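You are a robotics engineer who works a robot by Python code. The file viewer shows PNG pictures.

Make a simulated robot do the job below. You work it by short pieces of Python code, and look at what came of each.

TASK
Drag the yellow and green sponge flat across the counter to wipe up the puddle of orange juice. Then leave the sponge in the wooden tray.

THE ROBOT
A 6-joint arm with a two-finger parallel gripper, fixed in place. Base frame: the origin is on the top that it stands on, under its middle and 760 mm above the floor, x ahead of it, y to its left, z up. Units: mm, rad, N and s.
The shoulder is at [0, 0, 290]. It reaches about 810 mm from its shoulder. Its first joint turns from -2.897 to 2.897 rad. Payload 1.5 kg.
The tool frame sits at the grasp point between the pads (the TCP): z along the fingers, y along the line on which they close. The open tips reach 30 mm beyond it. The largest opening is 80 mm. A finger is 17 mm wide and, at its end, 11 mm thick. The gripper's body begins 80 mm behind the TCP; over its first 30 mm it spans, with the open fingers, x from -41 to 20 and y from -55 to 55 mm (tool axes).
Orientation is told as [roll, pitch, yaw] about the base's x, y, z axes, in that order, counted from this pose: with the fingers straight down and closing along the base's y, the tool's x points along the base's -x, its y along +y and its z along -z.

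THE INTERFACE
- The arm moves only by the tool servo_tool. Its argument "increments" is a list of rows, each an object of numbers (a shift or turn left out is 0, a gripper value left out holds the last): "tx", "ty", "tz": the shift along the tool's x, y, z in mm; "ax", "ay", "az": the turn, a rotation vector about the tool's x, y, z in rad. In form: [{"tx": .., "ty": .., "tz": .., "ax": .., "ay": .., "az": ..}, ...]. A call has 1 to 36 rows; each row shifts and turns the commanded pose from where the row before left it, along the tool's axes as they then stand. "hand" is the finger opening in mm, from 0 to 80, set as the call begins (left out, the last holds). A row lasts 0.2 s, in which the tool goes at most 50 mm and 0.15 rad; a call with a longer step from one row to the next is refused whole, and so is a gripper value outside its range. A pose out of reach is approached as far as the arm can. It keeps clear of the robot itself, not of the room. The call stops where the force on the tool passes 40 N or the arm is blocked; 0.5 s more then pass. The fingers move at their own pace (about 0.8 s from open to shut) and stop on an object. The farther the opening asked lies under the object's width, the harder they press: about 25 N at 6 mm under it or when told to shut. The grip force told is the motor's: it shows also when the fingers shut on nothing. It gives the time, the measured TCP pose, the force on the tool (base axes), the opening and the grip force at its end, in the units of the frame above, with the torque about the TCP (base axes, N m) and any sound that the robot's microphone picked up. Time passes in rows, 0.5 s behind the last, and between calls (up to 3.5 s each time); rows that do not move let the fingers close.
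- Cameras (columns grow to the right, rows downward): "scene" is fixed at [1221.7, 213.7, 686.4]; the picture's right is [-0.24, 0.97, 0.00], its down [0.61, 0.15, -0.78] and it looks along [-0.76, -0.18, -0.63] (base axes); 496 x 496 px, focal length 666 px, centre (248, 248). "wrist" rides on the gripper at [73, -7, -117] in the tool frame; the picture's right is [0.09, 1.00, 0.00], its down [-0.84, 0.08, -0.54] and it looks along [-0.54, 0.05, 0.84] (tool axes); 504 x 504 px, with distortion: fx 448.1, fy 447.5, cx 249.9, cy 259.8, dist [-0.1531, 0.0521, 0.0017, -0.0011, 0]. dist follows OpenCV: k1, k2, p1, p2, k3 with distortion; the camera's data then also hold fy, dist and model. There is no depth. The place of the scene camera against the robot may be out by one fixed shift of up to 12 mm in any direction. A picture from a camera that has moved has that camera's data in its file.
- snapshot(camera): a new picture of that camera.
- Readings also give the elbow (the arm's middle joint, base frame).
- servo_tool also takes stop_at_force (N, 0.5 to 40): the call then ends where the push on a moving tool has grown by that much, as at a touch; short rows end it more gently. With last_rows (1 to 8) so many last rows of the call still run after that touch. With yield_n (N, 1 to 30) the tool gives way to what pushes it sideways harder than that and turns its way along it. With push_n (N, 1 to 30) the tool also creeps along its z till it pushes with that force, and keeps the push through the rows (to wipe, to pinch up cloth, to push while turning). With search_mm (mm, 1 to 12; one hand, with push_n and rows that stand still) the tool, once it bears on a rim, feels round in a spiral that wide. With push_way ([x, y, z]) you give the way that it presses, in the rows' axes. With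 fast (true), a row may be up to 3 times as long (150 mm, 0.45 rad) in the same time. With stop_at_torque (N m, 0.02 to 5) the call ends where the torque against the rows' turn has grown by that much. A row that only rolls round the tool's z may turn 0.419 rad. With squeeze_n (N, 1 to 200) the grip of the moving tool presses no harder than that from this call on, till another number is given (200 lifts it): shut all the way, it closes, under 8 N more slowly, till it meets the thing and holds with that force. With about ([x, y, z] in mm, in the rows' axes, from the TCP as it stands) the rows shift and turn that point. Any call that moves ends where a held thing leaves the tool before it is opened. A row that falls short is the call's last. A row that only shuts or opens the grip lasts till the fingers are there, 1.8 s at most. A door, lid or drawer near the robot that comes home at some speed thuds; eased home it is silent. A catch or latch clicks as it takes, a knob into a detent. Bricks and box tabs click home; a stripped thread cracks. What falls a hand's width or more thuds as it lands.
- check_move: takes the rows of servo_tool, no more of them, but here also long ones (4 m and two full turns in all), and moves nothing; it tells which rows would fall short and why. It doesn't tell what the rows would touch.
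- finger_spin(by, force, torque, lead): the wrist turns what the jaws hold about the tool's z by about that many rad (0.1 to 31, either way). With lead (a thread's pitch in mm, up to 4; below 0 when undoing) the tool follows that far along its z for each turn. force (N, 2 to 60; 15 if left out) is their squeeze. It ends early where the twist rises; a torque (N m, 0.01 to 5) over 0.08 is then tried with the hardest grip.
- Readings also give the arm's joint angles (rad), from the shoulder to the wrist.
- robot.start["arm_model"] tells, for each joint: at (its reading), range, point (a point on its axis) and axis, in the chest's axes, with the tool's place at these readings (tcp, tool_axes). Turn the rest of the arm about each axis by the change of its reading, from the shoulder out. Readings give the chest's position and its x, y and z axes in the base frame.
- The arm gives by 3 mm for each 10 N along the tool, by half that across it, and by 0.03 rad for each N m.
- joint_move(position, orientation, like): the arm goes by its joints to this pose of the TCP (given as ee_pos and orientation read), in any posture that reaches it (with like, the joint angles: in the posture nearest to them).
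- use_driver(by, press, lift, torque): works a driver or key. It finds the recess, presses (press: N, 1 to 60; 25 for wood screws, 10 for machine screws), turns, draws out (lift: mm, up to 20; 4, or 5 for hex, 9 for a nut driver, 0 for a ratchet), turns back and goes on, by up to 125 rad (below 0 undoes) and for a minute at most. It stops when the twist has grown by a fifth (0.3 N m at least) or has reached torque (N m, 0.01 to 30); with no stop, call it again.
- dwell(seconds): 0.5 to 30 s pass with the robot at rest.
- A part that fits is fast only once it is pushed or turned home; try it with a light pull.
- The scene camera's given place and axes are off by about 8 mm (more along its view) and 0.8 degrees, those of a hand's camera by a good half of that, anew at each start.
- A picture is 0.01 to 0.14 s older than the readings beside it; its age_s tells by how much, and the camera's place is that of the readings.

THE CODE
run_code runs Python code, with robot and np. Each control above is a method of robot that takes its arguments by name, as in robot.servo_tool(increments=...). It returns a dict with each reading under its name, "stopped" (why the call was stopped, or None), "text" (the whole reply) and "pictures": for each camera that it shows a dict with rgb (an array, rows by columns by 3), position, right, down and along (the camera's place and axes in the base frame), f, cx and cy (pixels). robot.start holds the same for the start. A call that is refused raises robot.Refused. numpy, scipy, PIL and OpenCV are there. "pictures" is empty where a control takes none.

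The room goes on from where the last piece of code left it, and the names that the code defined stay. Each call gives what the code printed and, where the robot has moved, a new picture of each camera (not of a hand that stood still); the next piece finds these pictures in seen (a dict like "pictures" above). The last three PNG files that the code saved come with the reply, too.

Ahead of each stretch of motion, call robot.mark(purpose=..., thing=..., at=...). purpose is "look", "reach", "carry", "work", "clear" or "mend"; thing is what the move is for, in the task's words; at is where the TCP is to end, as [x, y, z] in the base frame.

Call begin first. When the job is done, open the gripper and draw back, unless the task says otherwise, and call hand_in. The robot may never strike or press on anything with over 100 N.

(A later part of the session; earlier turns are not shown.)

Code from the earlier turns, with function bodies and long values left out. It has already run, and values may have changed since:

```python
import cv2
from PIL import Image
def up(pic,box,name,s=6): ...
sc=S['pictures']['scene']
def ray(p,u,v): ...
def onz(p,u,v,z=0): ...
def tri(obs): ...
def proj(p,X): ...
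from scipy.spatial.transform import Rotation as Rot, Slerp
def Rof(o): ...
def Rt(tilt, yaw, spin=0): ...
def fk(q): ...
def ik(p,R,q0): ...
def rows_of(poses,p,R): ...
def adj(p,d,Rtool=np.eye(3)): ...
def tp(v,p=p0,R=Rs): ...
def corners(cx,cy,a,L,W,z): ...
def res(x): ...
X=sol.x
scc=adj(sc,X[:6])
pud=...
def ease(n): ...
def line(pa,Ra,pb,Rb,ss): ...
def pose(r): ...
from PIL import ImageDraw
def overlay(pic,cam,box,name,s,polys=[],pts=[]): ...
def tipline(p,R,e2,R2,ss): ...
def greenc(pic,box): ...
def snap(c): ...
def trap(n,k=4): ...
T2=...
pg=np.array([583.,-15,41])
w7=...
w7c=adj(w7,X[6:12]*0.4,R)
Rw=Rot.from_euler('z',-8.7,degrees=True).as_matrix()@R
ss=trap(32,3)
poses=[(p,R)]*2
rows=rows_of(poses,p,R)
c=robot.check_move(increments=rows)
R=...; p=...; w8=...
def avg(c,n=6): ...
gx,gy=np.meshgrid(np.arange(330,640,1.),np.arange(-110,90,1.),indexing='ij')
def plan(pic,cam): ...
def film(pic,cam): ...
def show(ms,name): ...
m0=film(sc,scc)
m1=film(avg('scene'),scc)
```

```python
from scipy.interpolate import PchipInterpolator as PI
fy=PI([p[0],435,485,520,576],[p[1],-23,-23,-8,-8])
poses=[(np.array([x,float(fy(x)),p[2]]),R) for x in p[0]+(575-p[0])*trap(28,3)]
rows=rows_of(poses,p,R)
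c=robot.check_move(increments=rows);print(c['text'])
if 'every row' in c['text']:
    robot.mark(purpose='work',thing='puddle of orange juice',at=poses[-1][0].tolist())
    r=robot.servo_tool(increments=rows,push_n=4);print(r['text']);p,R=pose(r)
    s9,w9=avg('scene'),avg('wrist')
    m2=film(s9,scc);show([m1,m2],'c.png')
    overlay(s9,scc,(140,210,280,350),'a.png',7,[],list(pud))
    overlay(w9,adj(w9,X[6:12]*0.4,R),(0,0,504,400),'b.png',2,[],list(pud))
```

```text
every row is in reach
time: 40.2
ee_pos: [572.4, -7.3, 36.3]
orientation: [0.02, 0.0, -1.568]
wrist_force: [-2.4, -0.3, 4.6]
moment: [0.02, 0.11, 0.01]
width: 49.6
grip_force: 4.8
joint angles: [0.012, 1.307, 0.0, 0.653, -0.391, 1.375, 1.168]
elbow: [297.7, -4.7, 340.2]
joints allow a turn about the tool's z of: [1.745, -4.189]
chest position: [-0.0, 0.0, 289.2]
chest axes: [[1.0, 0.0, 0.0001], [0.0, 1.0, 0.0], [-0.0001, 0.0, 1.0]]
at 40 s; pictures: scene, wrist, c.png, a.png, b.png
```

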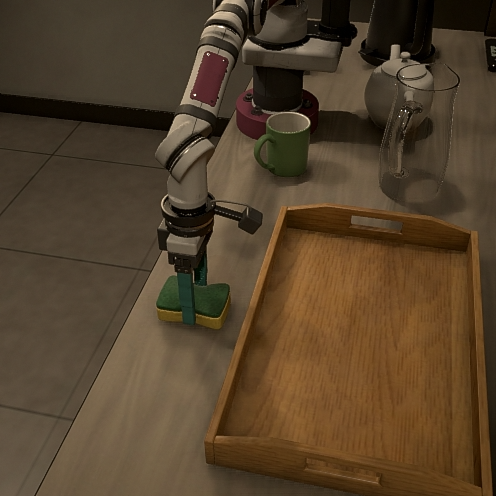

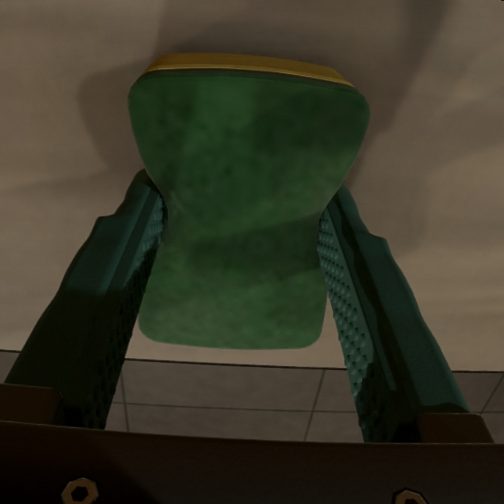

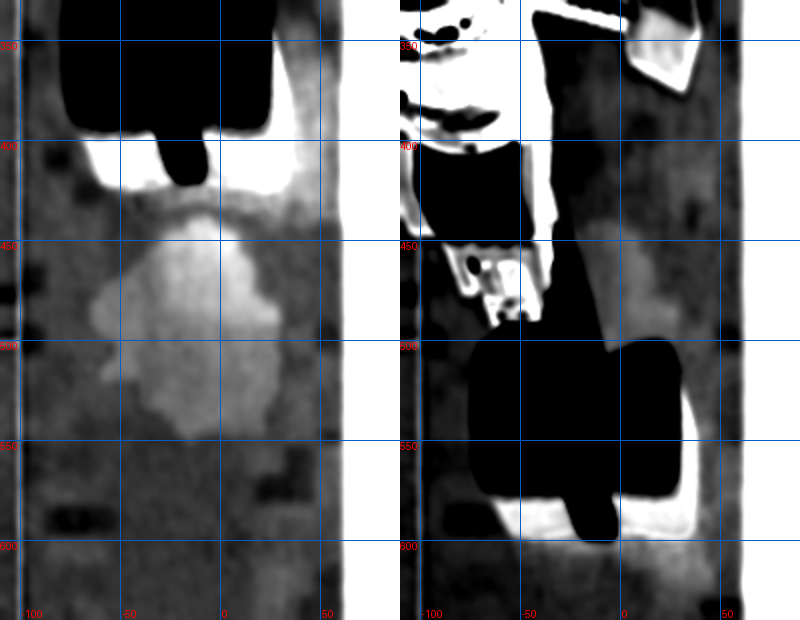

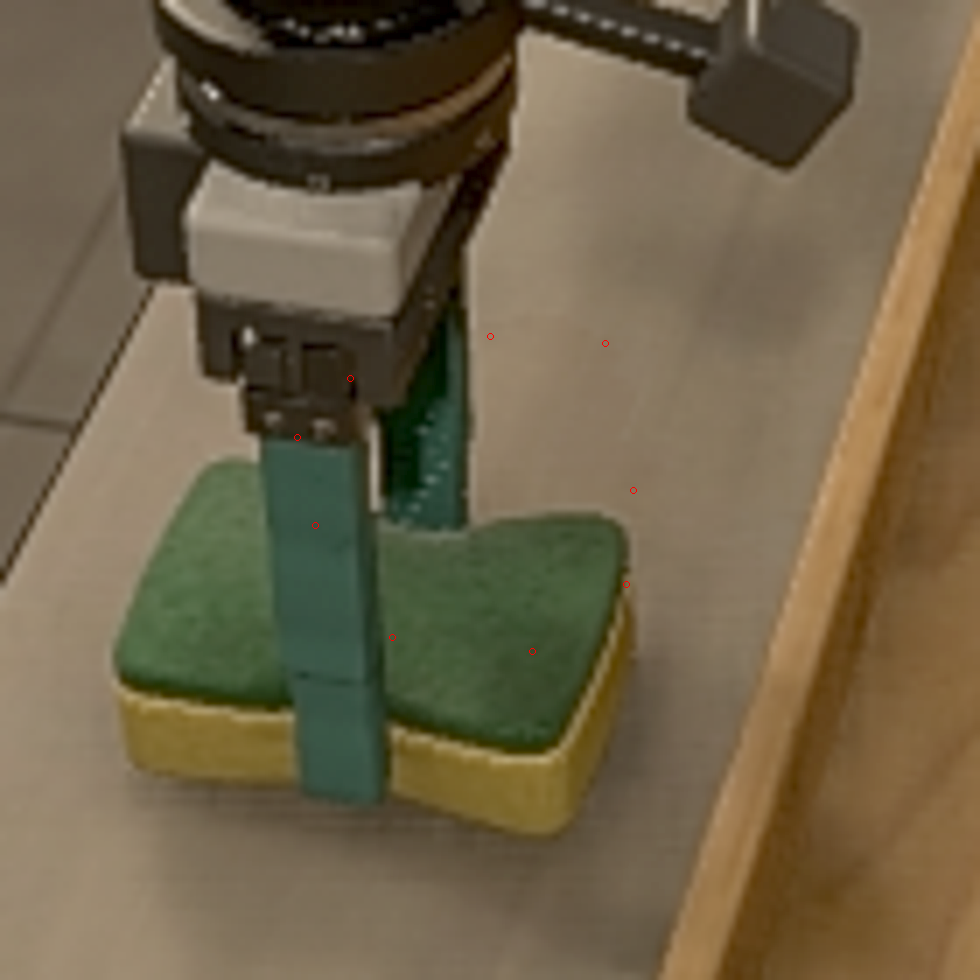

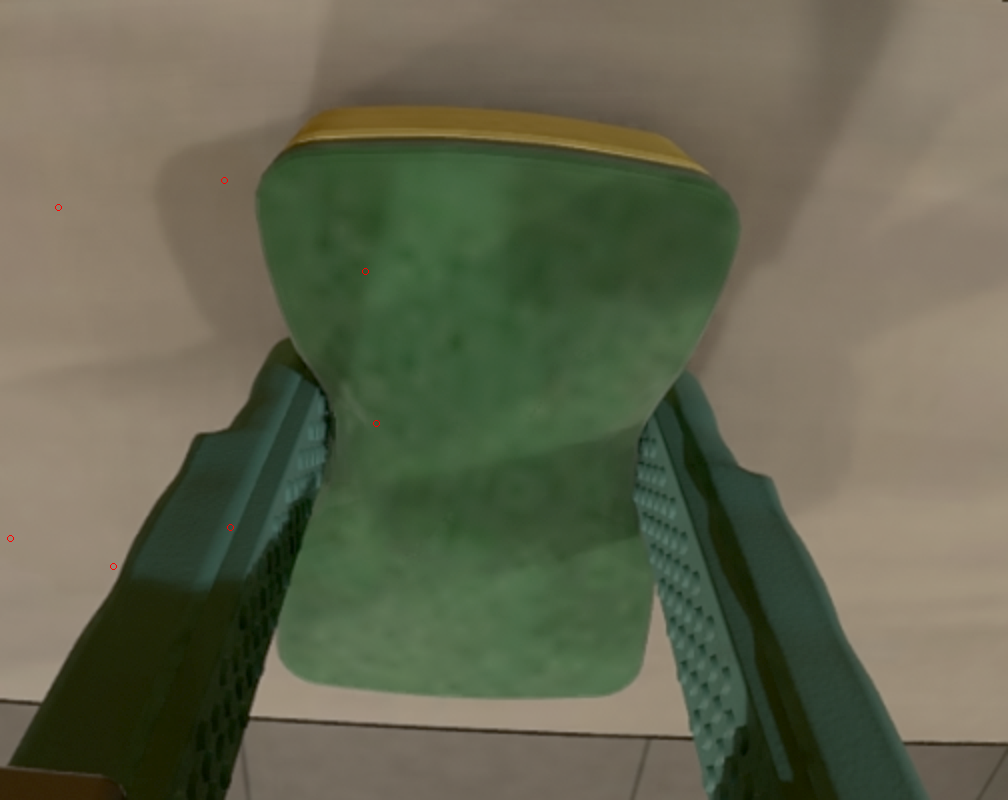

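```python
np.set_printoptions(precision=3,suppress=True,linewidth=160)
for m in (m1,m2):
    print(m[125:145,105:160].mean(0)[::4]); print(m[95:135,100:118].mean(1)[::3])
mw8=film(w8,adj(w8,X[6:12]*0.4,R));mw9=film(w9,adj(w9,X[6:12]*0.4,R))
def rg(pic):
    a=cv2.GaussianBlur(np.asarray(pic['rgb'],np.float32),(0,0),2)+1e-3;m=np.log(a[...,0]/a[...,1]);b=np.median(m[10:40,10:100])
    return np.clip((m-b+0.02)/0.1*255,0,255).astype(np.uint8)
Image.fromarray(np.hstack([rg(w8),rg(w9)])).save('a.png')
```

```text
[0.232 0.234 0.239 0.241 0.234 0.218 0.191 0.184 0.183 0.183 0.182 0.184 0.182 0.18 ]
[0.224 0.215 0.209 0.196 0.196 0.209 0.225 0.241 0.248 0.248 0.245 0.242 0.238 0.236]
[0.196 0.202 0.206 0.211 0.209 0.201 0.188 0.185 0.183 0.184 0.187 0.188 0.187 0.188]
[0.178 0.179 0.18  0.18  0.182 0.188 0.196 0.201 0.204 0.204 0.202 0.201 0.201 0.201]
at 40 s; pictures: a.png
```

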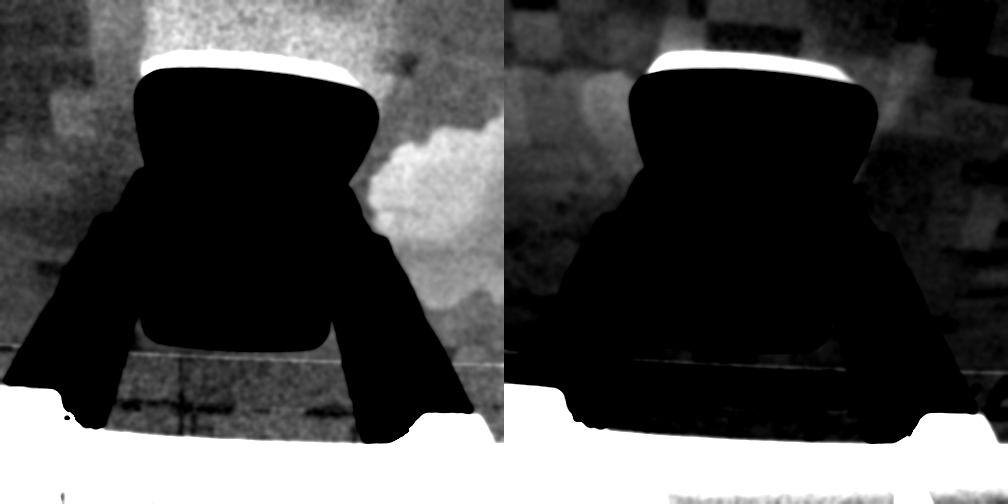

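```python
poses=[(np.array([x,p[1],p[2]]),R) for x in p[0]+(395-p[0])*trap(32,3)]
rows=rows_of(poses,p,R)
c=robot.check_move(increments=rows);print(c['text'])
if 'every row' in c['text']:
    robot.mark(purpose='work',thing='puddle of orange juice',at=poses[-1][0].tolist())
    r=robot.servo_tool(increments=rows,push_n=4);print(r['text']);p,R=pose(r)
    s10,w10=avg('scene'),avg('wrist')
    m3=film(s10,scc);show([m1,m3],'c.png')
    overlay(s10,scc,(150,190,290,330),'a.png',7,[],list(pud))
    Image.fromarray(np.hstack([rg(w8),rg(w10)])).save('b.png')
    print(m3[125:145,105:160].mean(0)[::4]); print(m3[95:235,100:118].mean(1)[::6])
```

```text
every row is in reach
time: 47.0
ee_pos: [397.7, -8.5, 34.9]
orientation: [0.03, -0.002, -1.568]
wrist_force: [3.1, 1.5, 5.4]
moment: [0.02, -0.16, 0.01]
width: 49.9
grip_force: 5.3
joint angles: [0.019, 0.749, 0.0, 1.88, -0.143, 0.56, 1.407]
elbow: [224.8, -4.6, 487.0]
joints allow a turn about the tool's z of: [1.571, -4.363]
chest position: [-0.0, 0.0, 289.2]
chest axes: [[1.0, 0.0, 0.0001], [0.0, 1.0, 0.0], [-0.0001, 0.0, 1.0]]
[0.189 0.191 0.196 0.2   0.199 0.193 0.184 0.184 0.186 0.187 0.186 0.19  0.19  0.186]
[0.214 0.215 0.195 0.193 0.198 0.194 0.195 0.192 0.19  0.19  0.189 0.185 0.18  0.18  0.178 0.178 0.175 0.179 0.18  0.179 0.177 0.173 0.174 0.173]
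at 47 s; pictures: scene, wrist, c.png, a.png, b.png
```

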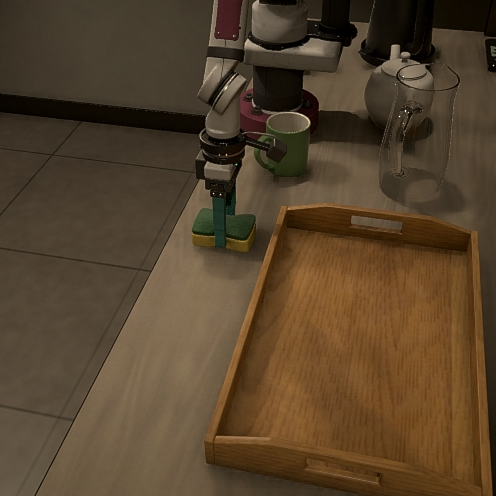

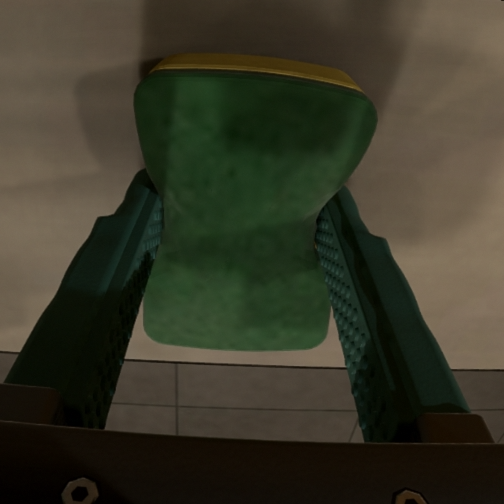

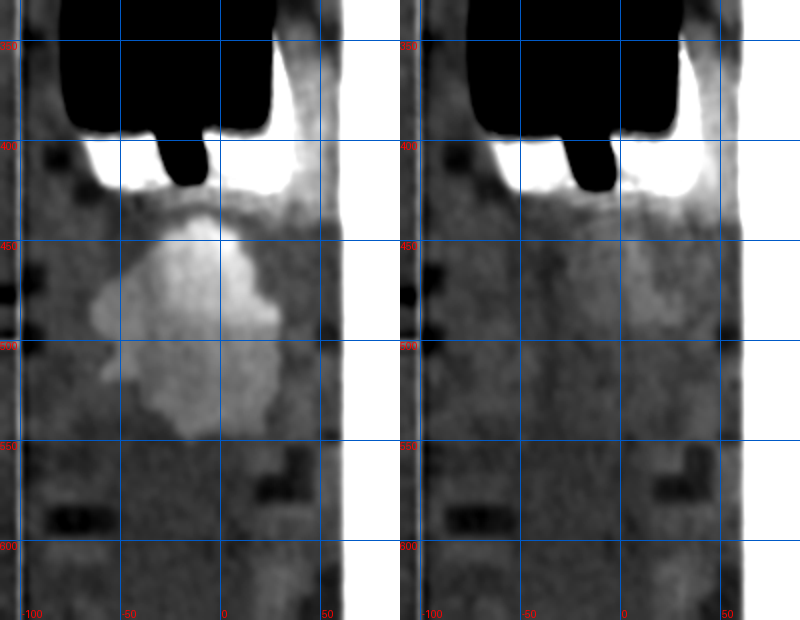

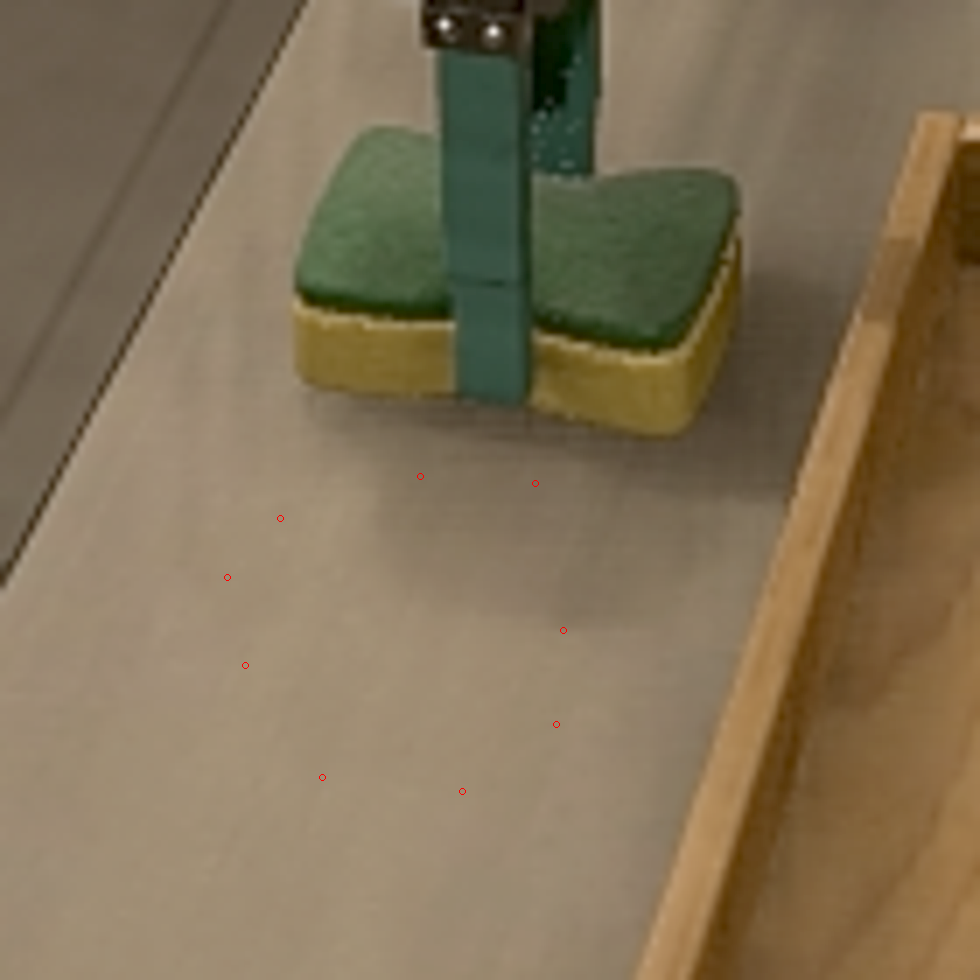

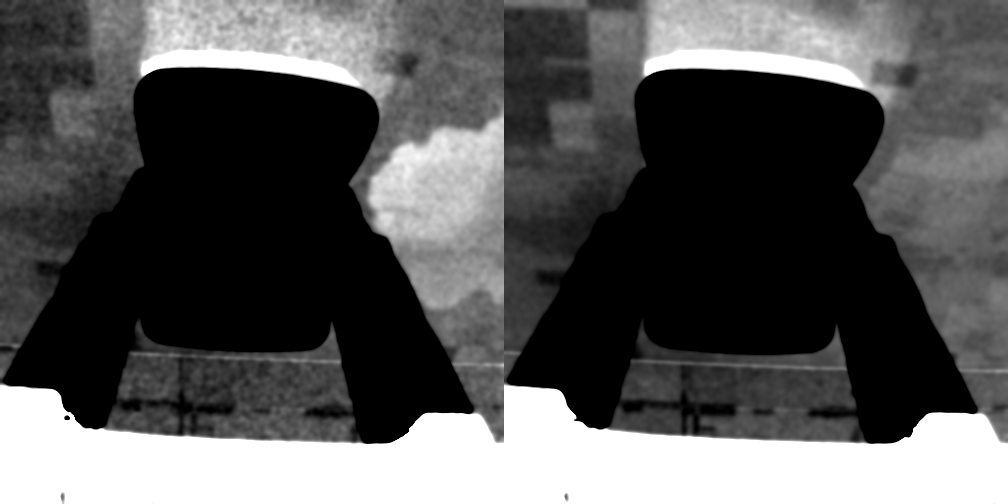

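```python
fy=PI([p[0],435,530],[p[1],1,1])
poses=[(np.array([x,float(fy(x)),p[2]]),R) for x in p[0]+(526-p[0])*trap(24,3)]
rows=rows_of(poses,p,R)
c=robot.check_move(increments=rows);print(c['text'])
assert 'every row' in c['text']
robot.mark(purpose='work',thing='puddle of orange juice',at=poses[-1][0].tolist())
r=robot.servo_tool(increments=rows,push_n=4);print(r['text']);p,R=pose(r)
assert r['stopped'] is None and r['grip_force']>3
def curve(W,ss):
    W=np.array(W,float);t=np.r_[0,np.cumsum(np.linalg.norm(np.diff(W,axis=0),axis=1))];f=PI(t/t[-1],W);return f(np.minimum(ss,1))
pts=curve([p,p+[-2,2,40],[521,22,112],[516,80,128],[509,150,120],[505,178,92],[505,180,60]],trap(16,3))
rows=rows_of([(a,R) for a in pts],p,R)
c=robot.check_move(increments=rows);print(c['text'])
assert 'every row' in c['text']
robot.mark(purpose='carry',thing='yellow and green sponge',at=[505,180,46])
r=robot.servo_tool(increments=rows);print(r['text']);p,R=pose(r)
s11=avg('scene');m4=film(s11,scc);show([m0,m4],'c.png')
overlay(s11,scc,(150,190,290,330),'a.png',7,[],list(pud))
print(m4[125:145,105:160].mean(0)[::4]); print(m4[35:235,100:118].mean(1)[::8])
```

```text
every row is in reach
time: 52.1
ee_pos: [522.5, 2.5, 35.2]
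orientation: [0.018, -0.002, -1.569]
wrist_force: [-2.7, -0.1, 5.2]
moment: [0.0, 0.07, -0.03]
width: 49.6
grip_force: 5.0
joint angles: [-0.003, 1.075, 0.0, 1.148, -0.284, 1.052, 1.292]
elbow: [280.0, -0.6, 404.6]
joints allow a turn about the tool's z of: [1.571, -4.189]
chest position: [-0.0, 0.0, 289.2]
chest axes: [[1.0, 0.0, 0.0001], [0.0, 1.0, 0.0], [-0.0001, 0.0, 1.0]]
every row is in reach
time: 55.7
ee_pos: [507.0, 180.9, 59.5]
orientation: [0.021, -0.002, -1.571]
wrist_force: [0.1, 0.7, -0.4]
moment: [0.02, -0.01, 0.0]
width: 49.6
grip_force: 4.6
joint angles: [-0.344, 1.082, 0.0, 1.037, -0.333, 1.178, 1.597]
elbow: [263.5, 96.7, 402.2]
joints allow a turn about the tool's z of: [1.396, -4.538]
chest position: [-0.0, 0.0, 289.2]
chest axes: [[1.0, 0.0, 0.0], [0.0, 1.0, 0.0], [0.0, 0.0, 1.0]]
[0.175 0.177 0.182 0.185 0.184 0.181 0.177 0.178 0.178 0.18  0.18  0.181 0.18  0.18 ]
[0.169 0.175 0.182 0.176 0.173 0.173 0.174 0.173 0.175 0.175 0.179 0.18  0.18  0.177 0.175 0.176 0.172 0.173 0.172 0.173 0.173 0.175 0.177 0.174 0.175]
at 56 s; pictures: scene, wrist, c.png, a.png
```

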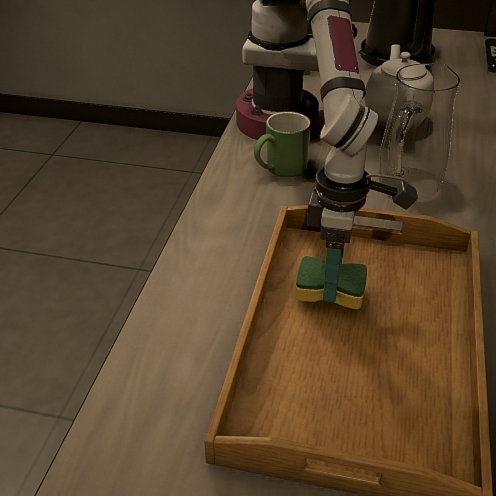

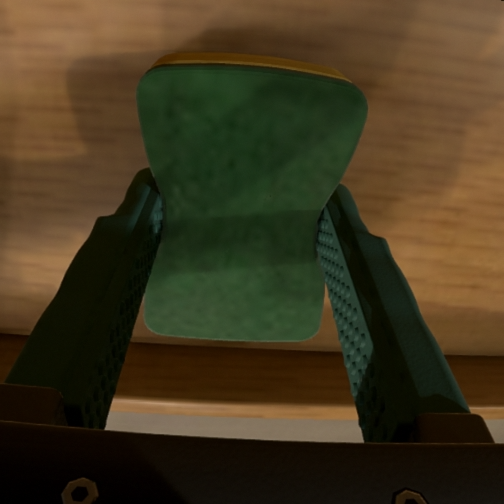

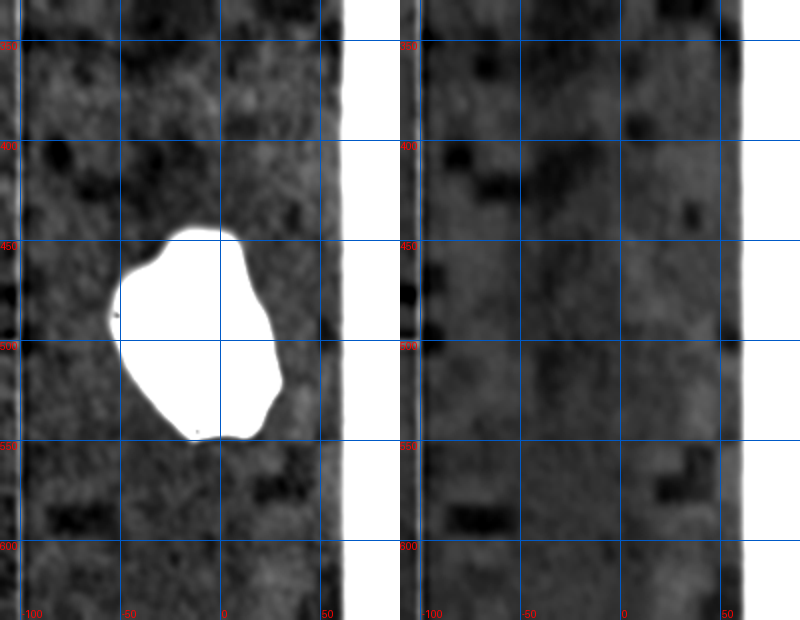

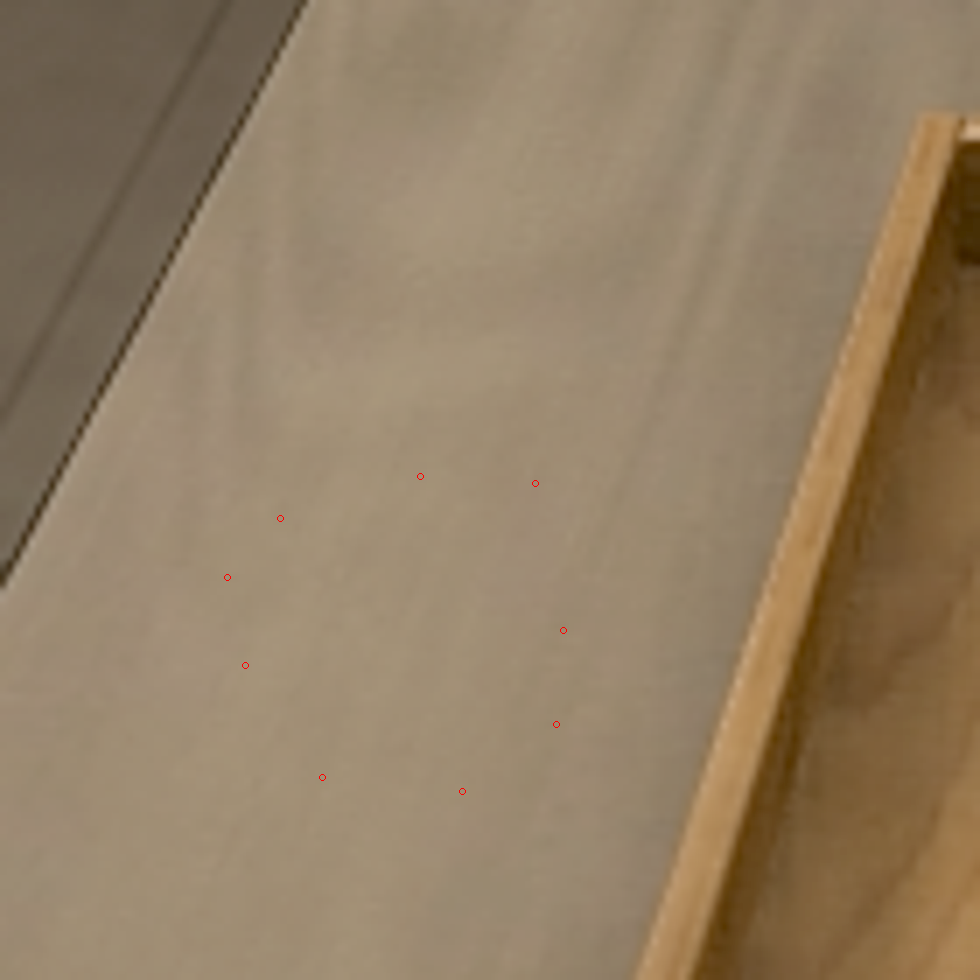

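```python
robot.mark(purpose='carry',thing='yellow and green sponge',at=[507,181,46])
r=robot.servo_tool(increments=rows_of([(p-[0,0,3*i],R) for i in range(1,8)],p,R),stop_at_force=2);print(r['text']);p,R=pose(r)
assert p[2]<54
robot.mark(purpose='clear',thing='yellow and green sponge',at=[485,150,200])
poses=[(p,R)]*4+[(a,R) for a in curve([p,p+[0,0,45],[485,150,200]],trap(9,3))]
rows=rows_of(poses,p,R)
c=robot.check_move(increments=rows);print(c['text'])
assert 'every row' in c['text']
r=robot.servo_tool(increments=rows,hand=80);print(r['text']);p,R=pose(r)
s12=snap('scene')
Image.fromarray(np.hstack([np.asarray(sc['rgb']),np.asarray(s12['rgb'])]).astype(np.uint8)).resize((1488,744)).save('a.png')
```

```text
time: 57.5
ee_pos: [507.7, 179.7, 48.2]
orientation: [0.022, -0.003, -1.569]
wrist_force: [0.2, 0.1, 0.8]
moment: [0.0, -0.03, -0.03]
width: 49.6
grip_force: 4.9
joint angles: [-0.344, 1.103, 0.0, 1.038, -0.323, 1.148, 1.606]
elbow: [263.8, 97.1, 397.4]
joints allow a turn about the tool's z of: [1.396, -4.538]
chest position: [-0.0, 0.0, 289.2]
chest axes: [[1.0, 0.0, 0.0], [0.0, 1.0, 0.0], [0.0, 0.0, 1.0]]
stopped in row 6: the force on the tool changed by as much as was asked; the commanded pose now lies on the row's line, as far along as the tool got
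every row is in reach
time: 60.9
ee_pos: [483.2, 149.2, 198.2]
orientation: [0.022, -0.001, -1.569]
wrist_force: [-0.6, -0.5, 0.1]
moment: [-0.02, -0.01, -0.04]
width: 79.5
grip_force: 0.1
joint angles: [-0.302, 0.752, 0.0, 1.159, -0.419, 1.431, 1.464]
elbow: [215.2, 68.2, 485.7]
joints allow a turn about the tool's z of: [1.396, -4.363]
chest position: [-0.0, 0.0, 289.2]
chest axes: [[1.0, 0.0, 0.0], [0.0, 1.0, 0.0], [0.0, 0.0, 1.0]]
at 61 s; pictures: scene, wrist, a.png
```

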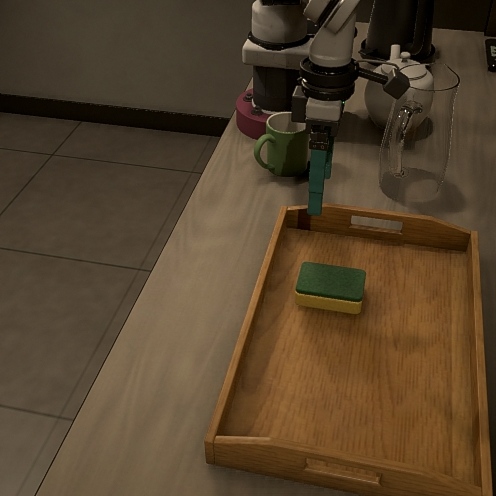

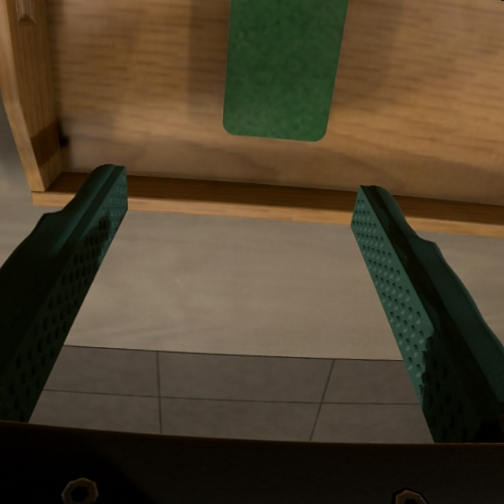

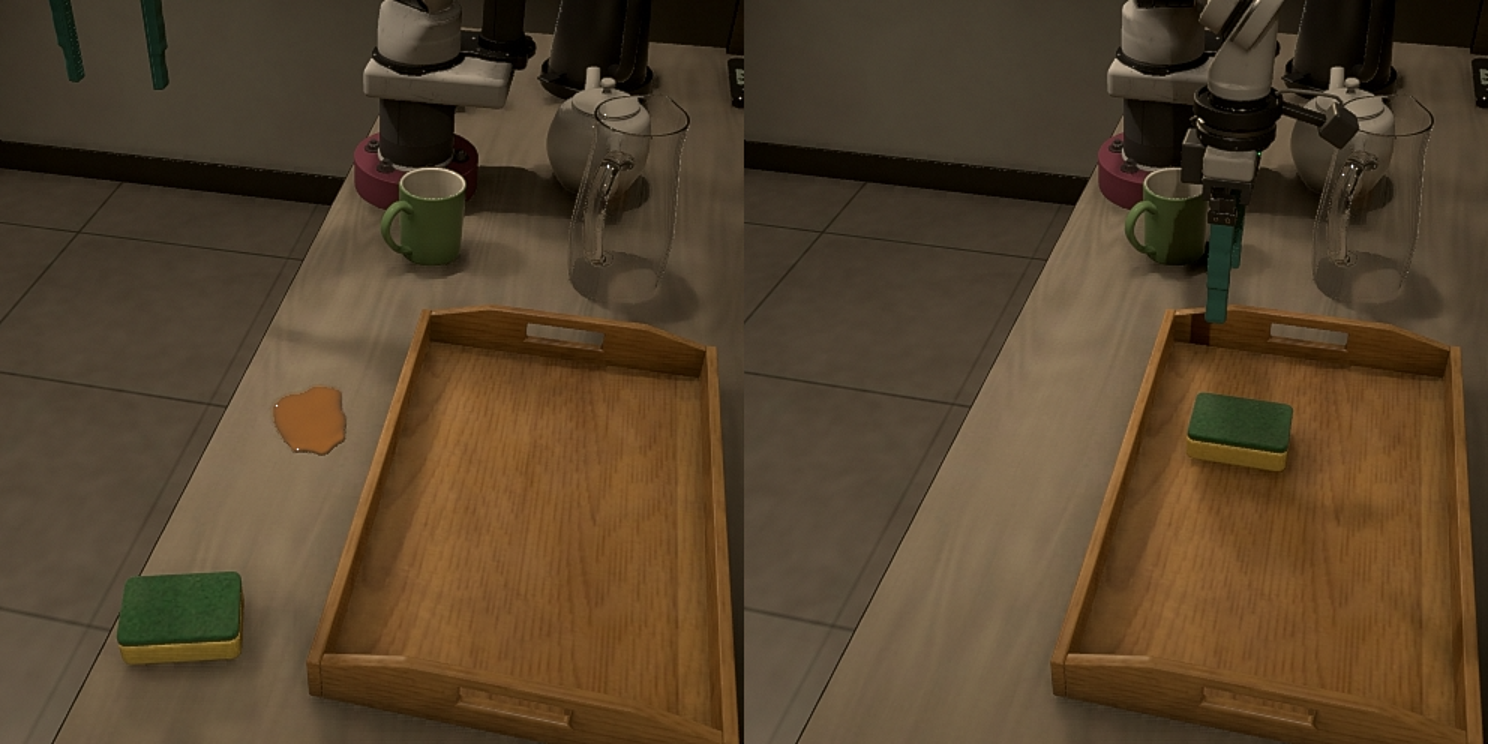

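Request:
hand_in()

```text
Handed in.
```

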